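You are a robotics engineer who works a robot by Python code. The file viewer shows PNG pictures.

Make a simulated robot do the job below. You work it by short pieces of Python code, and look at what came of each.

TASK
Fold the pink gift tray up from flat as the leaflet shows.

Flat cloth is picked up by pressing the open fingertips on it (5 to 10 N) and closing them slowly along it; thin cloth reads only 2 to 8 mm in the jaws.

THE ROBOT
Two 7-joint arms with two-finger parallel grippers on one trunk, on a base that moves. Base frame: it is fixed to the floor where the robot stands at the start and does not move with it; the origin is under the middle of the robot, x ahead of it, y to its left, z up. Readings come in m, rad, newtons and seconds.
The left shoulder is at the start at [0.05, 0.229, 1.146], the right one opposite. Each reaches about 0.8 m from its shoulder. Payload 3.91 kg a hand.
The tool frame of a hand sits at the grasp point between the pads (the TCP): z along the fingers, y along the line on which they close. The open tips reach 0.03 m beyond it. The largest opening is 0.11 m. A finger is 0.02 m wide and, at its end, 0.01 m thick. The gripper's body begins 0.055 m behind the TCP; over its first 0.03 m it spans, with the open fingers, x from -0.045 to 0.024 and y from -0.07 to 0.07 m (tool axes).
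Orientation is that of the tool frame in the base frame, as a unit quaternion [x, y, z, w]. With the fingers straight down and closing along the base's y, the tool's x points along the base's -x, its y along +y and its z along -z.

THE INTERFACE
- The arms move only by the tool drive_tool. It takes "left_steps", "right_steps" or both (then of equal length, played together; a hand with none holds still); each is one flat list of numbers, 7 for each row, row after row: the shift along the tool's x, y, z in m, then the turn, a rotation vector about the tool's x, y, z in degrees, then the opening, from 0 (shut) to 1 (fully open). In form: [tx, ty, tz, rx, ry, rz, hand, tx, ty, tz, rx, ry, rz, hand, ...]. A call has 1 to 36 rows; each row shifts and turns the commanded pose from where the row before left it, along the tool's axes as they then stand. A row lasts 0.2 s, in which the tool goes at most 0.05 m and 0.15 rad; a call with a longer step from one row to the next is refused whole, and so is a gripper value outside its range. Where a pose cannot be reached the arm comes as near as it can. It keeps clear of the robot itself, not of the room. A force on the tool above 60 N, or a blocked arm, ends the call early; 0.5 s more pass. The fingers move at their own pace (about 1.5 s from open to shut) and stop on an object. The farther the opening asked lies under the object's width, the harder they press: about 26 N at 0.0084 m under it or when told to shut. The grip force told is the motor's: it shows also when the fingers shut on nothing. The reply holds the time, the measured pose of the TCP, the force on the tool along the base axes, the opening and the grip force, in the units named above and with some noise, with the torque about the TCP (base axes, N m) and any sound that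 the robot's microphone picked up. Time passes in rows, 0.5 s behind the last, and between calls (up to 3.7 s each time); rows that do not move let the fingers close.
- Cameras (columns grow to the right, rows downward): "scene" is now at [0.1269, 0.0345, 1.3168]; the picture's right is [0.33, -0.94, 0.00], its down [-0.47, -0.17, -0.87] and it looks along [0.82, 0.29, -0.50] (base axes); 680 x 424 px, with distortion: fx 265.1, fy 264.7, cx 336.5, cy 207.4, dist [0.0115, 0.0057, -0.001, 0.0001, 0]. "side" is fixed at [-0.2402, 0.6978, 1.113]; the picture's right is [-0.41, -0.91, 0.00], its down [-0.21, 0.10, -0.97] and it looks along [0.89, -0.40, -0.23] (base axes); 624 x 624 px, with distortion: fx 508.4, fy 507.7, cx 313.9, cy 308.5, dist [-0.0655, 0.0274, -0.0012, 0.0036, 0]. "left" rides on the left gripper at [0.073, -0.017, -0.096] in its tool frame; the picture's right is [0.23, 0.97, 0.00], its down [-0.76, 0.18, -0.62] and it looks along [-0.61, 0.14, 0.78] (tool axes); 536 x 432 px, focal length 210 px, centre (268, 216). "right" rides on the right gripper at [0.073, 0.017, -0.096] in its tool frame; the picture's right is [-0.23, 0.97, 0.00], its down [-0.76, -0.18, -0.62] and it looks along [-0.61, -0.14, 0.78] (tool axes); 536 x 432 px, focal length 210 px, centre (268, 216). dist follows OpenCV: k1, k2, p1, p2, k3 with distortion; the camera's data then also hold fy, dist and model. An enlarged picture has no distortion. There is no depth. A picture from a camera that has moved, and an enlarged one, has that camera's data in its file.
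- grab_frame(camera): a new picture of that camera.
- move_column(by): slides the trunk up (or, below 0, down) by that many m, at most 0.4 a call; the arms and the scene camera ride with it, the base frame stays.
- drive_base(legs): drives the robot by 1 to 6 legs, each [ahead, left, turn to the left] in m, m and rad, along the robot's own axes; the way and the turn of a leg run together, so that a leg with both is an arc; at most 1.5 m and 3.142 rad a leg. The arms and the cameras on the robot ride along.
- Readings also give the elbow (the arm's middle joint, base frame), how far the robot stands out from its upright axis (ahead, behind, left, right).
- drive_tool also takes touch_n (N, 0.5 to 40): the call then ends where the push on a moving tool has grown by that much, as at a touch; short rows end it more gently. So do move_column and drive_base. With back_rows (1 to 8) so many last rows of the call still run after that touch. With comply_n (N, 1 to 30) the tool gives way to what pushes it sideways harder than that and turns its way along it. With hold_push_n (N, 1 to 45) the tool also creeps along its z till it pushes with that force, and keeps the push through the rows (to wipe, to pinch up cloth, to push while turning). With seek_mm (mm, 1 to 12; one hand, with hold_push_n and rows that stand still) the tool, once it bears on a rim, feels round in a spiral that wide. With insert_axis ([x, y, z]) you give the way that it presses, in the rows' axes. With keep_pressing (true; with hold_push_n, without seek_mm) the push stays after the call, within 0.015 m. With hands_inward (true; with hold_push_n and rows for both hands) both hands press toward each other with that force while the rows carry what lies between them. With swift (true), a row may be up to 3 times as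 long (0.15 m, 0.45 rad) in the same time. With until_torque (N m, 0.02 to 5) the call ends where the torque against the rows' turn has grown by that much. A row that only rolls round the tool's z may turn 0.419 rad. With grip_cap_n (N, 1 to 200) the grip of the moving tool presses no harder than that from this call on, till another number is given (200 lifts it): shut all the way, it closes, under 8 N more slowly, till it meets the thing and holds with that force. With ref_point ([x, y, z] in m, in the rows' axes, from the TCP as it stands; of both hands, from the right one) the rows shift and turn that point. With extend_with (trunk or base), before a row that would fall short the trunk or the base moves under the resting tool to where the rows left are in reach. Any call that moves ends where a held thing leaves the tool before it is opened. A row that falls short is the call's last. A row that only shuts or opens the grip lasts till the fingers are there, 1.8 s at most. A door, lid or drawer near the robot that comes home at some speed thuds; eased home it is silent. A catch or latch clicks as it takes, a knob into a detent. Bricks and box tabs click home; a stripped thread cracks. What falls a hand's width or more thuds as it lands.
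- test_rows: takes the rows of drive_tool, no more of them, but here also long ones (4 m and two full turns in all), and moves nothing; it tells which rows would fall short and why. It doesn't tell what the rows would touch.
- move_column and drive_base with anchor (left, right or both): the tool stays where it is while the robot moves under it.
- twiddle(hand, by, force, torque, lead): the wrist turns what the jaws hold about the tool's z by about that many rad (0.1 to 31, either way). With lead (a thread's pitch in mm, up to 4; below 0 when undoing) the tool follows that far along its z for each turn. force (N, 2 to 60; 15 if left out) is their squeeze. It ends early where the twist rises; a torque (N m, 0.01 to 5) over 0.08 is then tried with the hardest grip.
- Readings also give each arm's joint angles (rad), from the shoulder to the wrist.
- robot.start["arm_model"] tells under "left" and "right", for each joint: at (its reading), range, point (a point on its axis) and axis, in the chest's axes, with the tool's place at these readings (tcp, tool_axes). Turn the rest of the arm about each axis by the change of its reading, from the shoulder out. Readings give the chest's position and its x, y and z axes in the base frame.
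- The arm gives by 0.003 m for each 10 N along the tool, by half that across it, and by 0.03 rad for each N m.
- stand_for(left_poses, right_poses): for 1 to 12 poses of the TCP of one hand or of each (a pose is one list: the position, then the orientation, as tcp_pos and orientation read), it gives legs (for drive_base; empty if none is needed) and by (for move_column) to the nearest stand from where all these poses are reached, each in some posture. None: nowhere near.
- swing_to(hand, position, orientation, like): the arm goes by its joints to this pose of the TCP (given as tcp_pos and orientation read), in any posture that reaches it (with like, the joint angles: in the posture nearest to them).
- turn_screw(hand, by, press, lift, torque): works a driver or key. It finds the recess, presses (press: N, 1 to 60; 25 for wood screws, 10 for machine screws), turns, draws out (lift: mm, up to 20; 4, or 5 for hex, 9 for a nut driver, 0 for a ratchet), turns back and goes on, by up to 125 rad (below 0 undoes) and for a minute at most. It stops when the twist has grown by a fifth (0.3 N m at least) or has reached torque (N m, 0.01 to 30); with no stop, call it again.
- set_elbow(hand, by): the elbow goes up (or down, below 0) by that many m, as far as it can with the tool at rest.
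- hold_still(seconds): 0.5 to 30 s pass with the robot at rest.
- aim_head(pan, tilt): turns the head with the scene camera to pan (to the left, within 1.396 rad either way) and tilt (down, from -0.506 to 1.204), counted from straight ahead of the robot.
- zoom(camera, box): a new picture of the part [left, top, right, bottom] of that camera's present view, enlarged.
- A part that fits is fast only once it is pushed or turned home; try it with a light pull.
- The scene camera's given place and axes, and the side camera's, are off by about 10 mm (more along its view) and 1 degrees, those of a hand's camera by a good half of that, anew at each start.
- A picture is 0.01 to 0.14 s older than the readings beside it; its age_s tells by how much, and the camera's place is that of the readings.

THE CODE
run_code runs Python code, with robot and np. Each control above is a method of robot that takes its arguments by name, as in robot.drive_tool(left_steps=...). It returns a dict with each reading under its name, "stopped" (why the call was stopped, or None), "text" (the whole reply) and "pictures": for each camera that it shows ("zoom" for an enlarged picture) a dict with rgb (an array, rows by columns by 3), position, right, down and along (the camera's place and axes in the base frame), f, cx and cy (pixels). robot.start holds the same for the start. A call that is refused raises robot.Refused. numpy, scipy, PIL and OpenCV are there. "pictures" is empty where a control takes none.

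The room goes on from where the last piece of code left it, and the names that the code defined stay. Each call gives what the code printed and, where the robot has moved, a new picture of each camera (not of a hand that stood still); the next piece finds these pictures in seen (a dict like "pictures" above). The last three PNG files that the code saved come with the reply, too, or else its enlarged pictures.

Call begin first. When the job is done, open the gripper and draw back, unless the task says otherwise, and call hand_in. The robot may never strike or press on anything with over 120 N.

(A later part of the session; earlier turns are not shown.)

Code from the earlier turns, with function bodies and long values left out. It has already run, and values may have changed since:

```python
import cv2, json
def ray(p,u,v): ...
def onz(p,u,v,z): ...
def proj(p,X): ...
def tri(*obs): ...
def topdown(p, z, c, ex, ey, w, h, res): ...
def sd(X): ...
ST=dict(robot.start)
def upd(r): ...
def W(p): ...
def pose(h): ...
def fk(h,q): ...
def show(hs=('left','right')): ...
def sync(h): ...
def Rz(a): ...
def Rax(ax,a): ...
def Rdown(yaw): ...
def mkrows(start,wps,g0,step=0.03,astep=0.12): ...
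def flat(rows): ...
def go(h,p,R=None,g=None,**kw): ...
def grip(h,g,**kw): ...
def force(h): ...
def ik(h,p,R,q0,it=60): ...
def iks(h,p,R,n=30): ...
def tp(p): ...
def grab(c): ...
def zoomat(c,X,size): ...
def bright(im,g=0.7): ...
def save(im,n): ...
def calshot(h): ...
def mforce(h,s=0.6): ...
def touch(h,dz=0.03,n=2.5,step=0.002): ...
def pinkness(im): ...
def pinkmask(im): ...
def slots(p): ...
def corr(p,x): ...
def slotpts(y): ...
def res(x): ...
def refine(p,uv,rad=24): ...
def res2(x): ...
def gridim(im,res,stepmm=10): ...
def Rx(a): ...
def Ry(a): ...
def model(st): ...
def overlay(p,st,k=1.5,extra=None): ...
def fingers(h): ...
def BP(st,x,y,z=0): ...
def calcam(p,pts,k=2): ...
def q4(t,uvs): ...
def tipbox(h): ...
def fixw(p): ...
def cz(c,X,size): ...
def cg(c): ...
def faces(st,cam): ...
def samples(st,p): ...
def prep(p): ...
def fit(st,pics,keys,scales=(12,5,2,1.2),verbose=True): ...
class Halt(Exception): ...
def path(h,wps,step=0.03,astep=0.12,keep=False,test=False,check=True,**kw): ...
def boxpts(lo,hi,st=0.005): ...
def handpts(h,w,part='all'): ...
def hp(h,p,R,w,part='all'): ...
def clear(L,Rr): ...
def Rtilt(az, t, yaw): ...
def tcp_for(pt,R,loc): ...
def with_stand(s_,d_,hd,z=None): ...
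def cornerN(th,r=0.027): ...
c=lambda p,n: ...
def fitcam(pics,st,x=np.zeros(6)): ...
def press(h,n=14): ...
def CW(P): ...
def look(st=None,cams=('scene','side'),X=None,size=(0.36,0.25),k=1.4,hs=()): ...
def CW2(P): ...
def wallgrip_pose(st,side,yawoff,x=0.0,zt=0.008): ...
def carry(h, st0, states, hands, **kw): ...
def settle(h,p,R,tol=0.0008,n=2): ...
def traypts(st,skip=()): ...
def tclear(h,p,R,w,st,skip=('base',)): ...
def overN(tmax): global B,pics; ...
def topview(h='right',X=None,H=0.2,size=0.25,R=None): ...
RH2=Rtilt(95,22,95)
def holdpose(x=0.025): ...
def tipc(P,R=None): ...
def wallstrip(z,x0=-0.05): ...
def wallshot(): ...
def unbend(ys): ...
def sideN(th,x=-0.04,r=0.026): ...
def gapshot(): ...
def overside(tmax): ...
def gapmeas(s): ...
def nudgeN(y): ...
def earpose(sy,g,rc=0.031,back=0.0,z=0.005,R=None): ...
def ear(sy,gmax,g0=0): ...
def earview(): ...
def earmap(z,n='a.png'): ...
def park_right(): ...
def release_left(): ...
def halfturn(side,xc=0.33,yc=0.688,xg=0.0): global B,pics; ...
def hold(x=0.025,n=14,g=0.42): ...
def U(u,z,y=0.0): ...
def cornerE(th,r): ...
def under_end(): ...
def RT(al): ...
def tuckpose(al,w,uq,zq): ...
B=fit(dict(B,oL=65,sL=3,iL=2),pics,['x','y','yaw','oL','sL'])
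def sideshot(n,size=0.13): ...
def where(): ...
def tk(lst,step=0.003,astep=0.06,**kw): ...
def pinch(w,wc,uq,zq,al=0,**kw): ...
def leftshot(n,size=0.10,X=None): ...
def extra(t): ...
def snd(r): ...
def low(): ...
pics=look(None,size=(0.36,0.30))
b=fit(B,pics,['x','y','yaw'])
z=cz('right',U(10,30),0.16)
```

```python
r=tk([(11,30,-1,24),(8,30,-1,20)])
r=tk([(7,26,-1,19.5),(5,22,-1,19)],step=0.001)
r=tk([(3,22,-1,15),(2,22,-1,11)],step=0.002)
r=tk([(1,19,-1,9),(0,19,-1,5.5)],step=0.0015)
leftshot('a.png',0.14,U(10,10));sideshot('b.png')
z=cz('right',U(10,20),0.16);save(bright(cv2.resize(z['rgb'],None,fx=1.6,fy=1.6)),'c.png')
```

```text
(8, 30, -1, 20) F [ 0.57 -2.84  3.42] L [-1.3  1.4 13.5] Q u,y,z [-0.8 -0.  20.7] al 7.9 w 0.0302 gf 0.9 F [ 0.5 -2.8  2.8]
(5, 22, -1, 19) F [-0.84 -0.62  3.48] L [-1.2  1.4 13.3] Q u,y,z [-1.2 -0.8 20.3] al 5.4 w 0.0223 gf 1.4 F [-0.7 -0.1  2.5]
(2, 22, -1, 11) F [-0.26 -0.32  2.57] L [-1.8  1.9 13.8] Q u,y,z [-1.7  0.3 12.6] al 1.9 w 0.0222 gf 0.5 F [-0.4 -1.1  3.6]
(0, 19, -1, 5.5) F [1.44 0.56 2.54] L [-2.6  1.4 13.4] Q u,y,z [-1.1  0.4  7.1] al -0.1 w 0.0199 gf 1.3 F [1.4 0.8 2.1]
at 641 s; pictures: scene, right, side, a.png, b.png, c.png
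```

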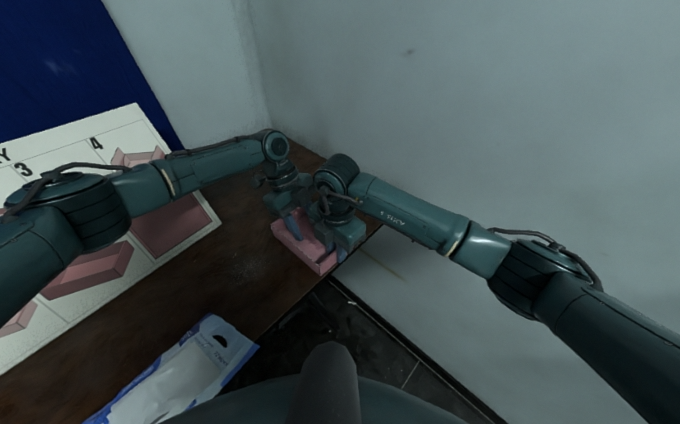

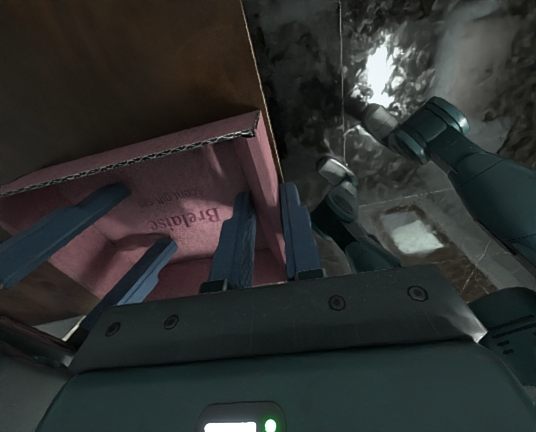

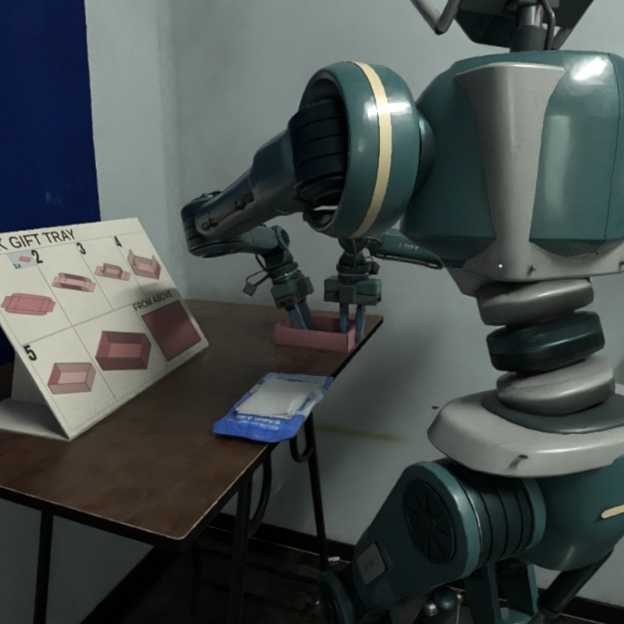

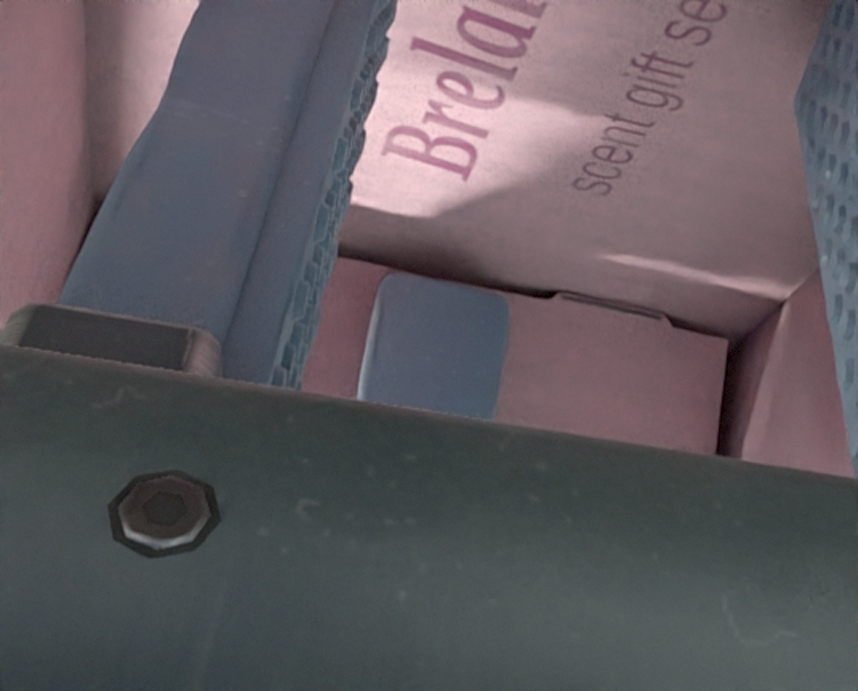

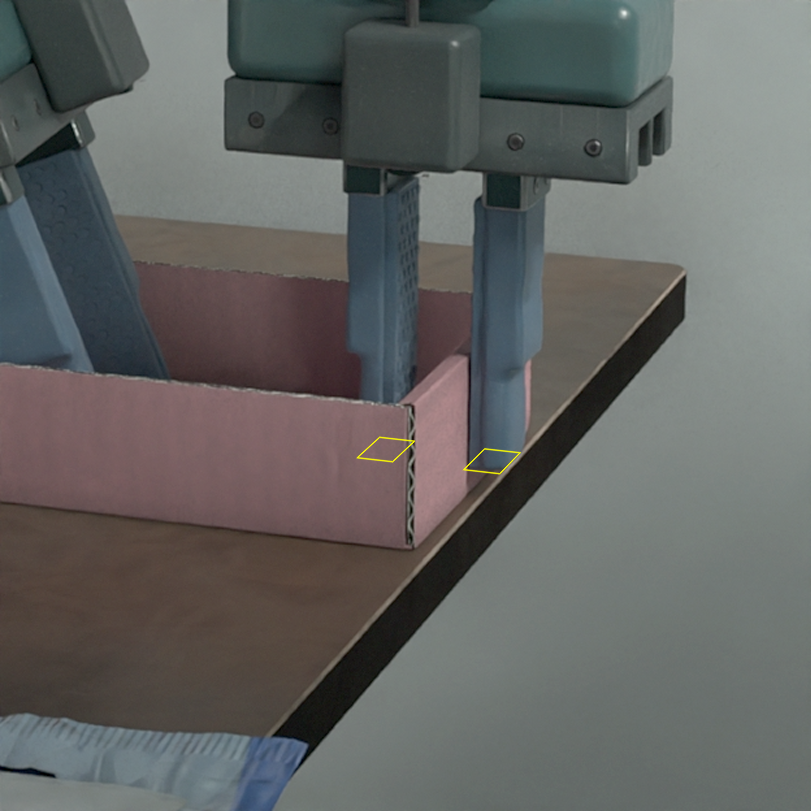

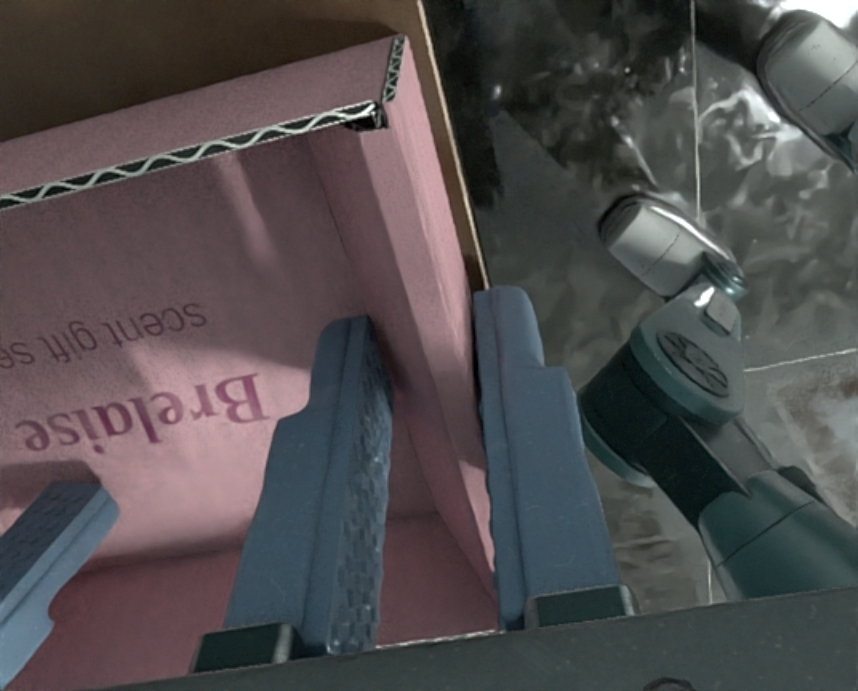

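```python
pinch(16.5,14,-1.0,4.5,1,grip_cap_n=18)
pinch(13.5,10,-1.0,5,5)
pinch(9.5,5,-1.0,5,3)
pinch(7.2,1.5,-0.8,5,0)
leftshot('a.png')
pinch(8,8,-1.0,5,0);leftshot('b.png');sideshot('c.png',0.1)
```

```text
pinch 16.5 14 F [-0.65 -2.07  6.23] L [-0.9  0.2 13. ] Q u,y,z [-1.2  0.1  6. ] al 0.8 w 0.0171 gf 9.2 F [-1. -2.  6.]
[]
pinch 13.5 10 F [ 1.27 -3.68  6.69] L [-1.   1.4 13.3] Q u,y,z [-1.2 -0.7  7.4] al 4.9 w 0.0127 gf 9.7 F [ 1.8 -3.4  6.1]
[]
pinch 9.5 5 F [0.06 1.72 4.91] L [-0.2  0.8 13.6] Q u,y,z [-1.1 -0.7  7.6] al 3.7 w 0.0119 gf 14.1 F [-0.5  1.5  4.3]
[]
pinch 7.2 1.5 F [0.79 1.68 5.22] L [ 0.1  0.8 14. ] Q u,y,z [0.4 0.  7.8] al 0.7 w 0.0119 gf 15.5 F [0.3 1.4 6.2]
[]
pinch 8 8 F [ 0.37 -3.33  4.85] L [ 0.7 -0.  13.1] Q u,y,z [ 0.1 -0.6  6.8] al -0.1 w 0.0093 gf 3.4 F [ 0.7 -3.1  5. ]
[]
at 650 s; pictures: scene, right, side, a.png, b.png, c.png
```

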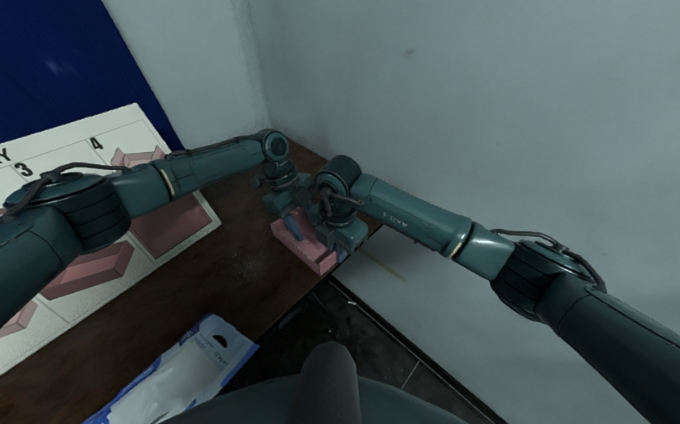

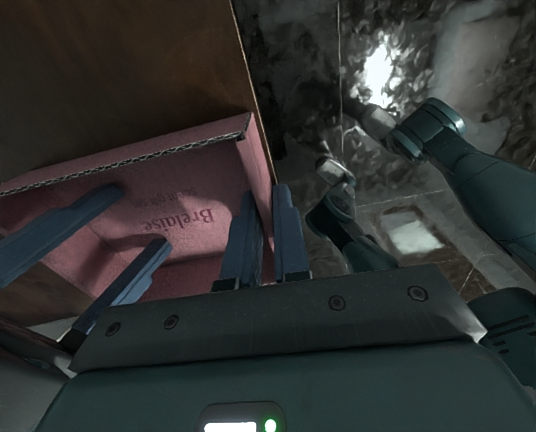

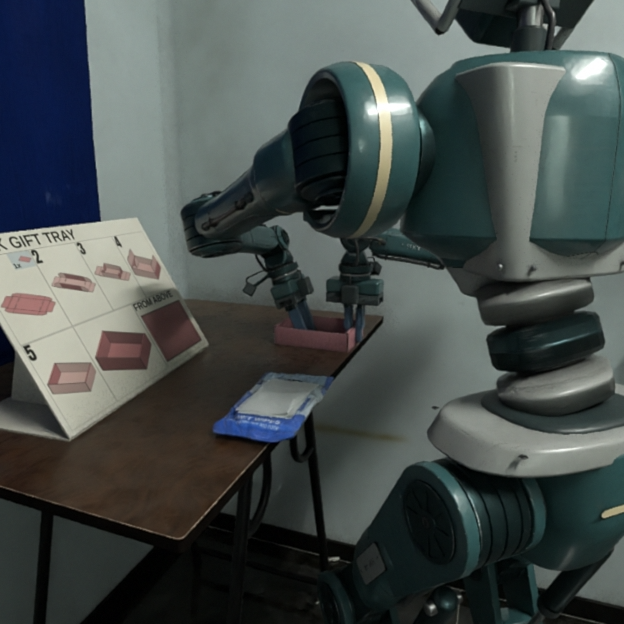

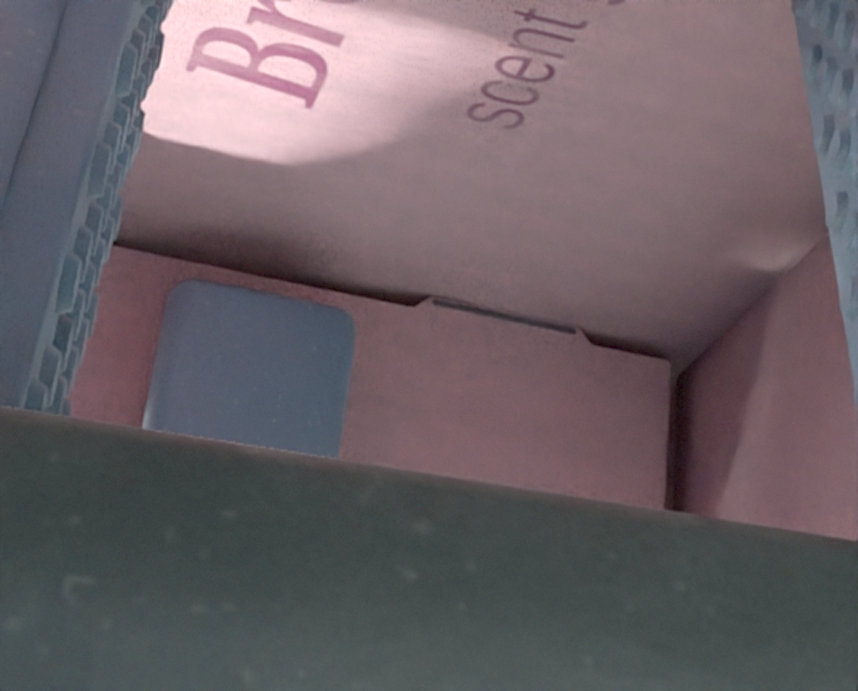

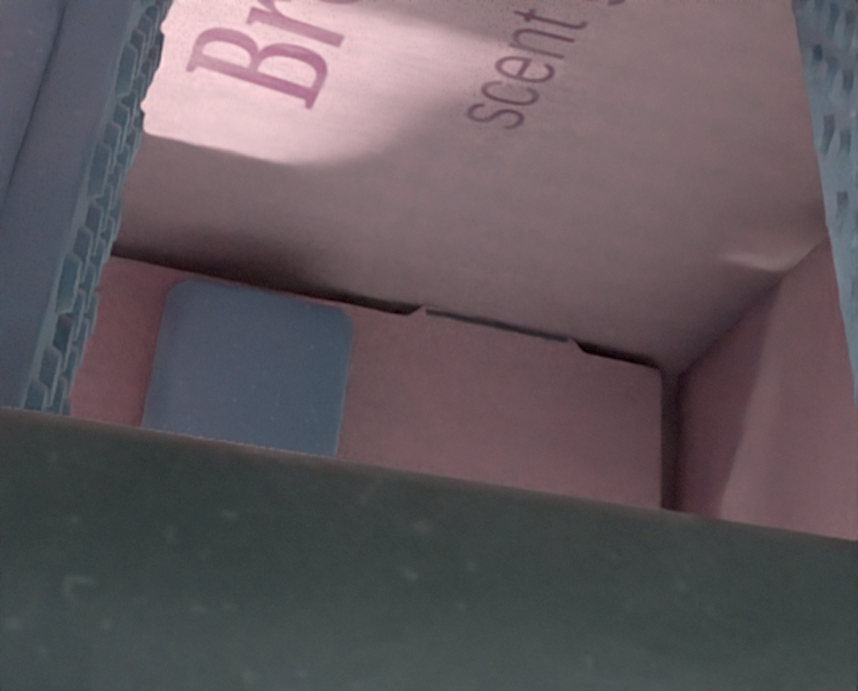

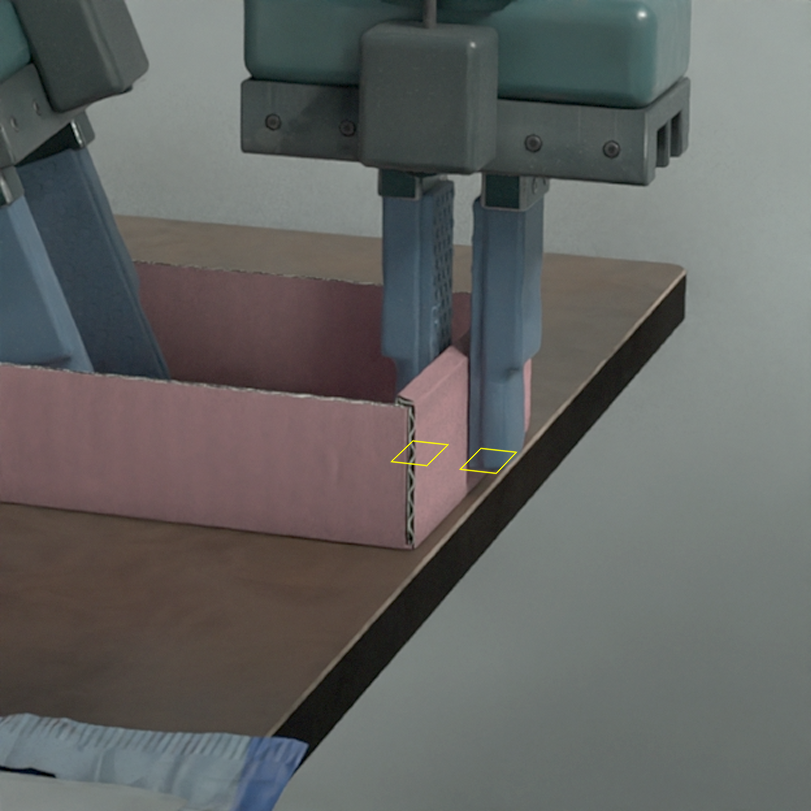

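```python
pinch(8.5,8,-1.3,7.8,0)
pinch(8,4,-1.3,8.0,1)
leftshot('a.png')
pinch(7.2,1.5,-1.1,8.0,0)
leftshot('b.png');sideshot('c.png',0.1)
```

```text
pinch 8.5 8 F [ 0.78 -2.66 -0.62] L [-0.6  0.6 14.8] Q u,y,z [ 0.1 -0.7  6.8] al -0.2 w 0.0093 gf 2.9 F [-0.2 -2.3 -0.9]
[]
pinch 8 4 F [-0.52 -4.36  0.01] L [ 0.   0.1 13.6] Q u,y,z [-1.7 -1.3  7.3] al 0.5 w 0.0061 gf 7.5 F [-0.4 -4.8 -0.5]
[]
pinch 7.2 1.5 F [-0.21 -3.67 -2.17] L [-1.2  0.4 13.7] Q u,y,z [-1.8 -1.2  7.2] al -0.3 w 0.0061 gf 15.0 F [-0.2 -3.5 -1.8]
[]
at 655 s; pictures: scene, right, side, a.png, b.png, c.png
```

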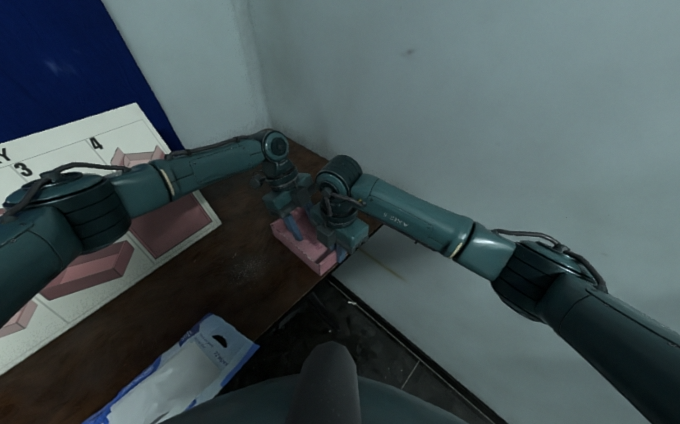

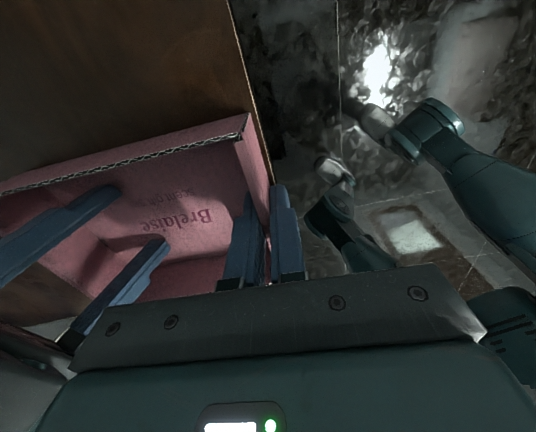

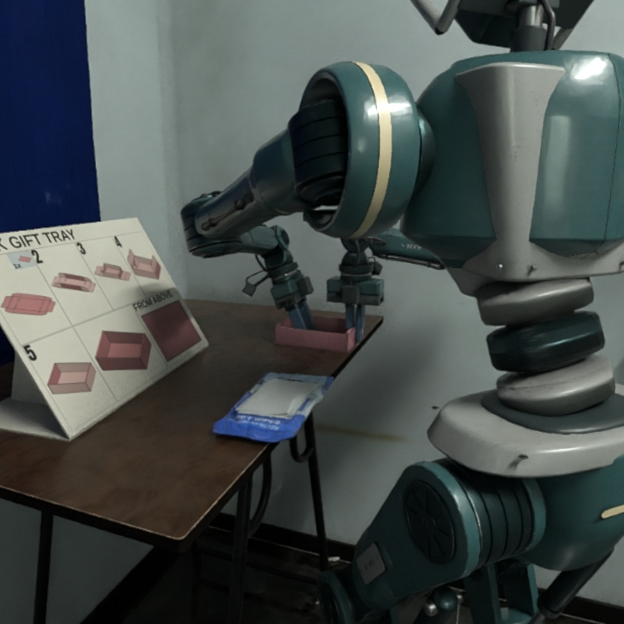

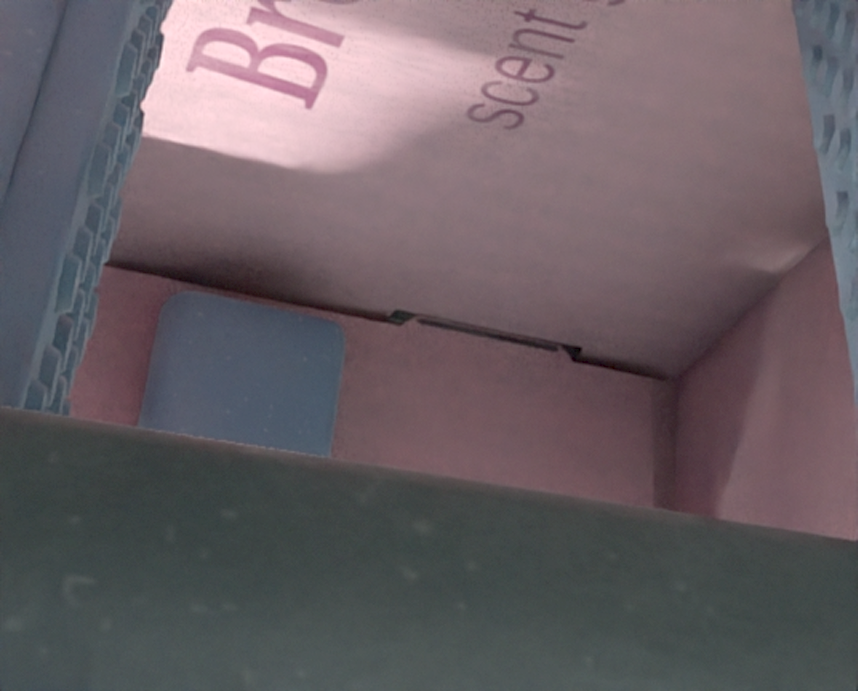

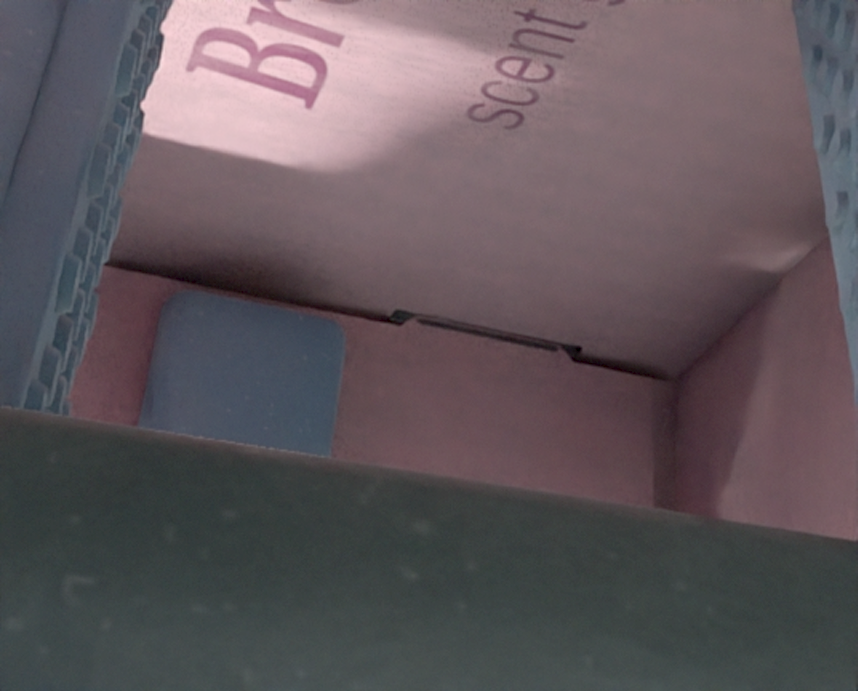

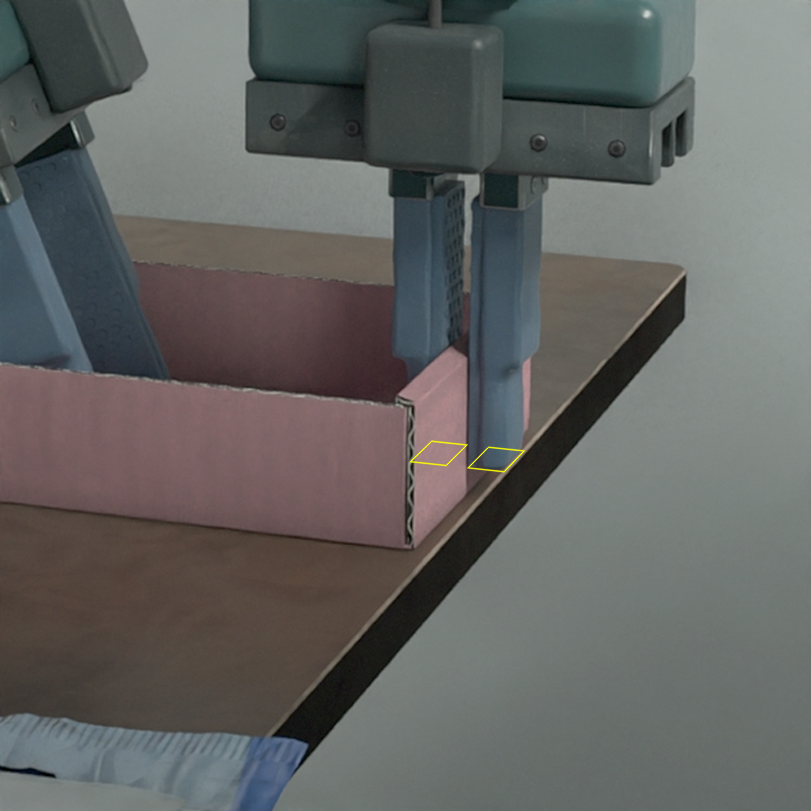

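```python
r=pinch(8,8,-1.7,7,0)
leftshot('a.png')
print(where())
```

```text
pinch 8 8 F [ 0.46 -1.7   0.93] L [-1.   1.  13.8] Q u,y,z [-0.3 -0.4  8.1] al -0.3 w 0.0083 gf 1.2 F [ 0.8 -1.6  0.7]
[]
Q u,y,z [-0.3 -0.4  8.1] al -0.3 w 0.0083 gf 1.2 F [ 0.8 -1.6  0.7]
[-0.323  -0.3575  8.1256]
at 657 s; pictures: scene, side, a.png
```

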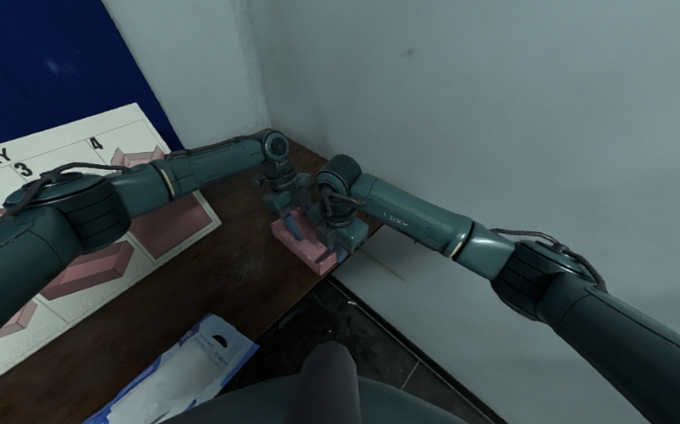

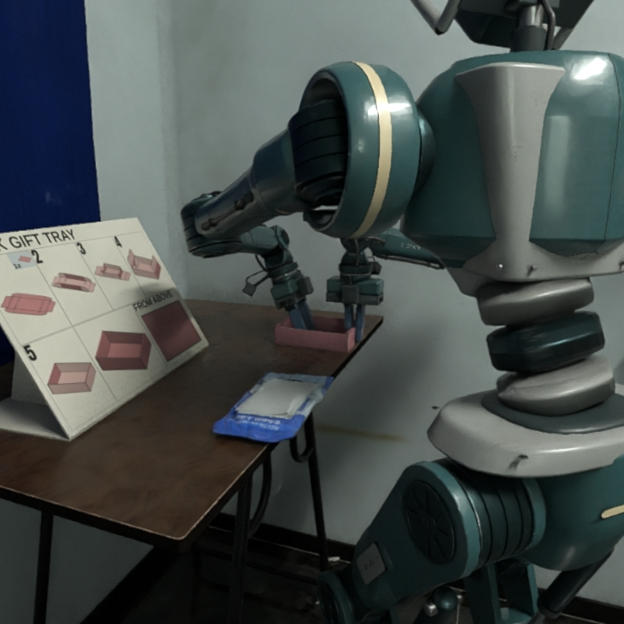

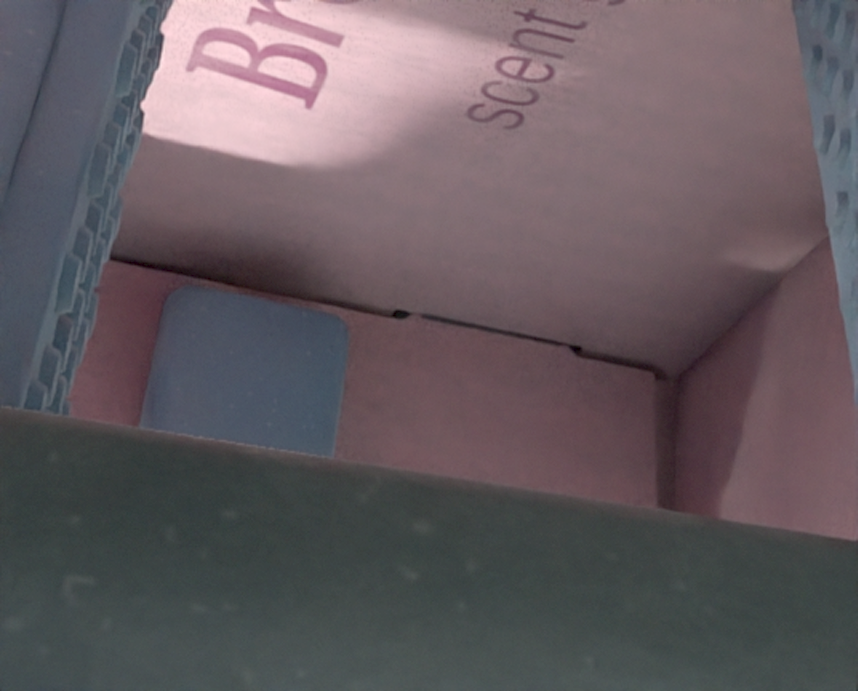

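```python
pinch(8.5,8.5,-3.0,8.5,-3)
leftshot('a.png')
pinch(8.0,4.5,-3.0,8.5,-3)
leftshot('b.png')
```

```text
pinch 8.5 8.5 F [-0.54 -1.38  0.05] L [-1.1  0.6 14.4] Q u,y,z [-1.6 -0.3  8.6] al -3.0 w 0.0083 gf 0.9 F [-0.3 -2.   0.4]
[]
pinch 8.0 4.5 F [-0.49 -4.04 -0.04] L [-0.5  0.6 13.9] Q u,y,z [-0.8 -0.6  8.8] al -2.5 w 0.0063 gf 14.1 F [-0.4 -4.  -0.9]
[]
at 661 s; pictures: scene, side, a.png, b.png
```

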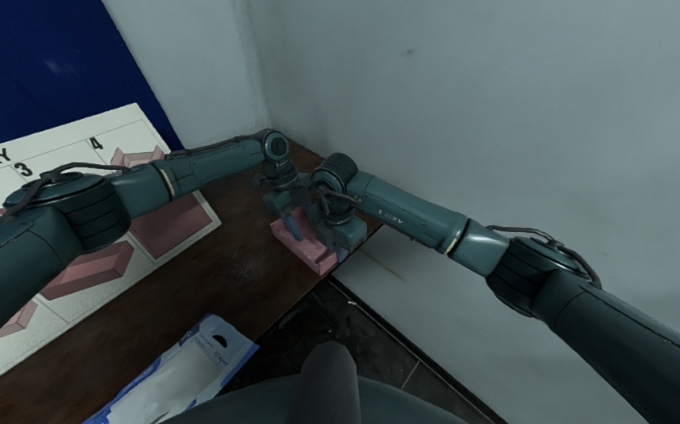

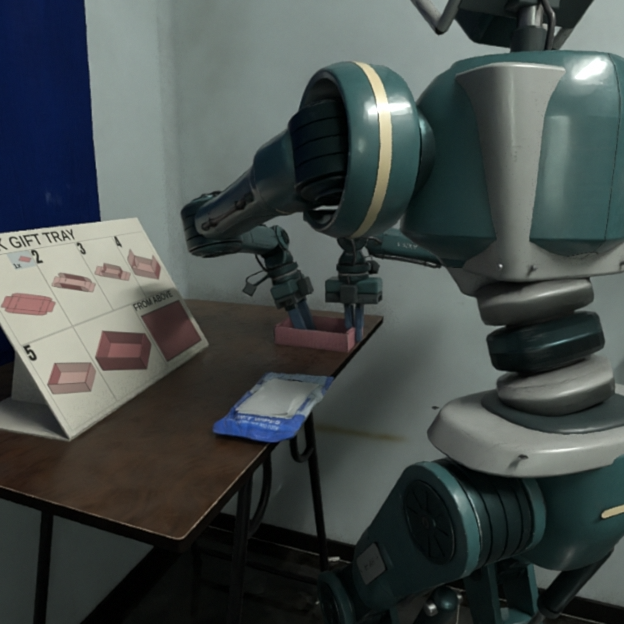

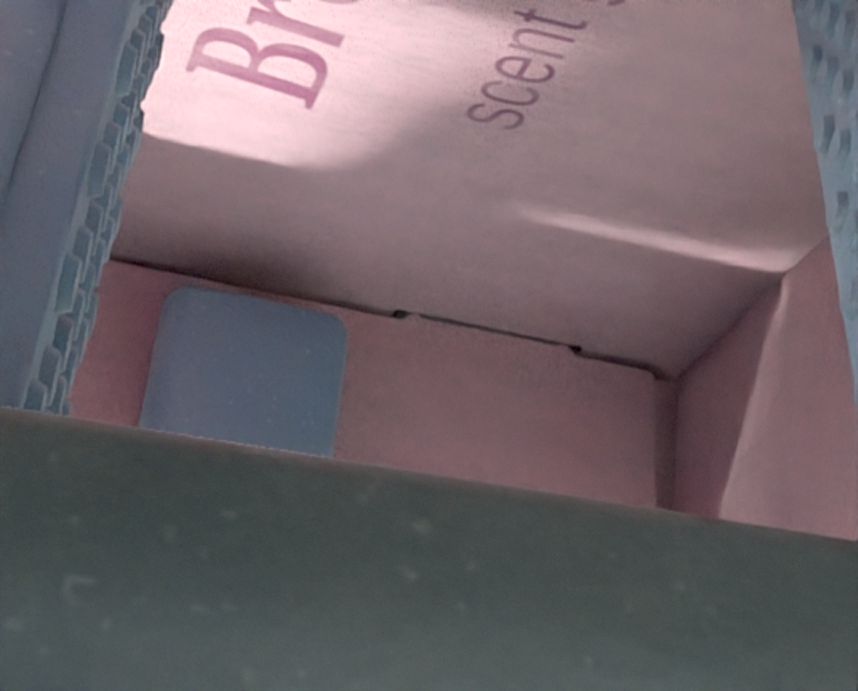

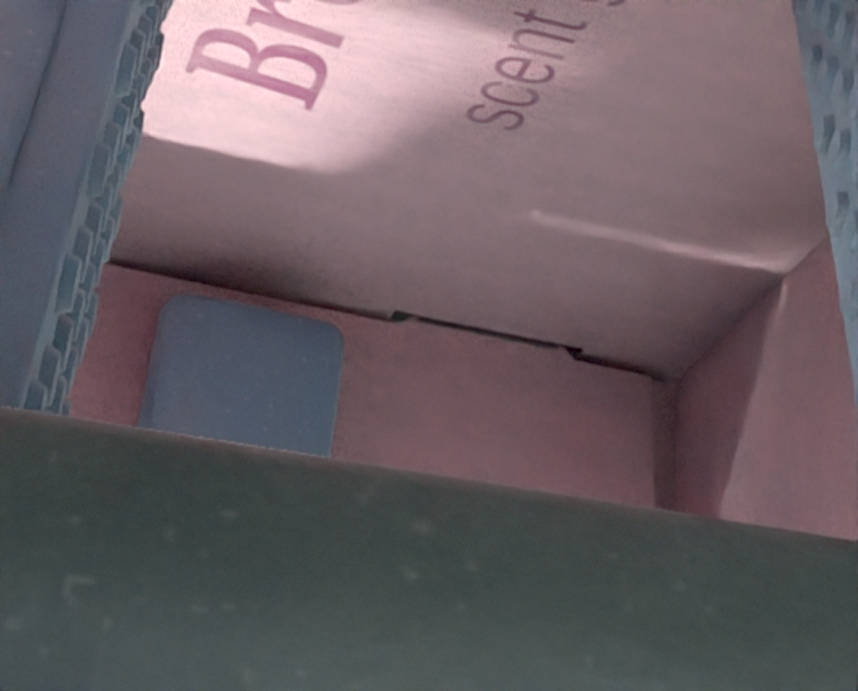

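```python
pinch(8.0,4.5,-3.0,5.5,-3)
leftshot('a.png')
pinch(8.0,4.5,-3.0,7.5,-3)
pinch(8.5,8.5,-3.0,8,-3)
leftshot('b.png')
```

```text
pinch 8.0 4.5 F [ 0.36 -3.05  4.28] L [-0.1  0.9 13.3] Q u,y,z [-0.9 -0.5  8.6] al -2.5 w 0.0063 gf 14.8 F [ 1.2 -3.2  4.9]
[]
pinch 8.0 4.5 F [ 1.22 -0.49  0.41] L [-0.1  0.4 13.2] Q u,y,z [-0.8 -0.4  8.6] al -2.5 w 0.0063 gf 14.7 F [2.2 0.  0.2]
[]
pinch 8.5 8.5 F [ 0.26 -0.25 -0.18] L [-0.8 -0.3 14.5] Q u,y,z [-2.1 -0.4  8.9] al -3.2 w 0.0088 gf 0.0 F [-0.6 -0.3 -0.9]
[]
at 666 s; pictures: scene, side, a.png, b.png
```

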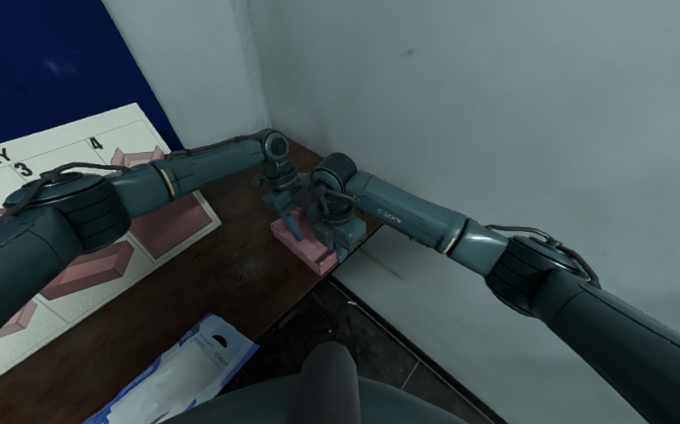

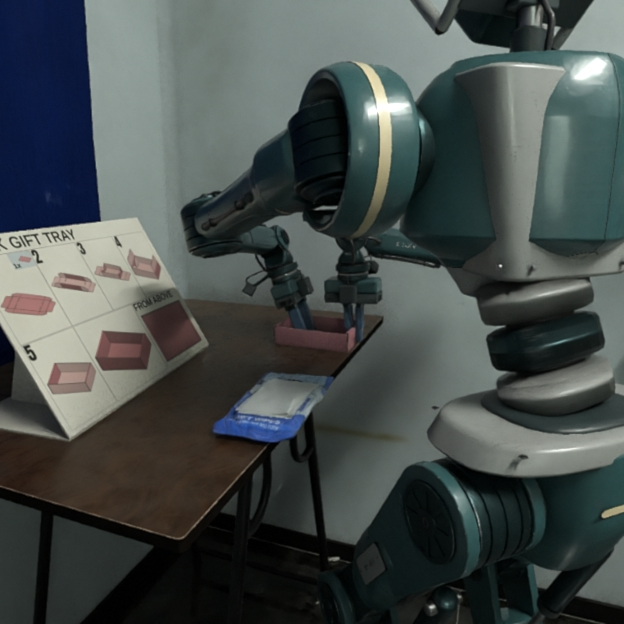

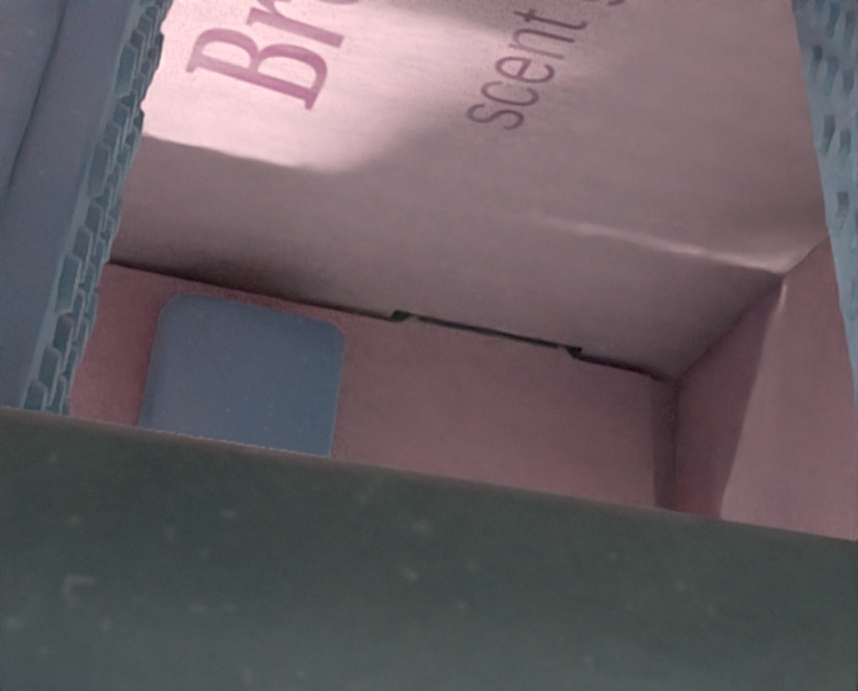

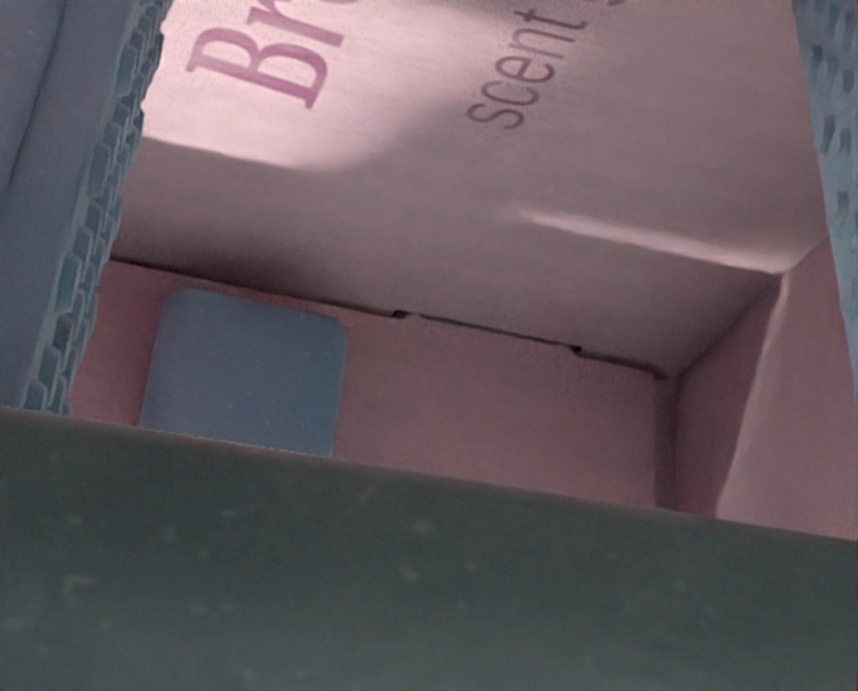

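```python
pinch(16,16,-6,8,-1)
leftshot('a.png')
path('right',[tuckpose(0,16,-6,30),tuckpose(3,16,-6,52),tuckpose(15,16,-25,70)],step=0.008,keep=True)
leftshot('b.png')
sideshot('c.png')
```

```text
pinch 16 16 F [0.07 0.06 0.15] L [ 0.2  1.1 14.3] Q u,y,z [-6.  -0.6  7.8] al -1.1 w 0.0159 gf 0.1 F [ 0.3 -0.3 -0.6]
[]
at 670 s; pictures: scene, right, side, a.png, b.png, c.png
```

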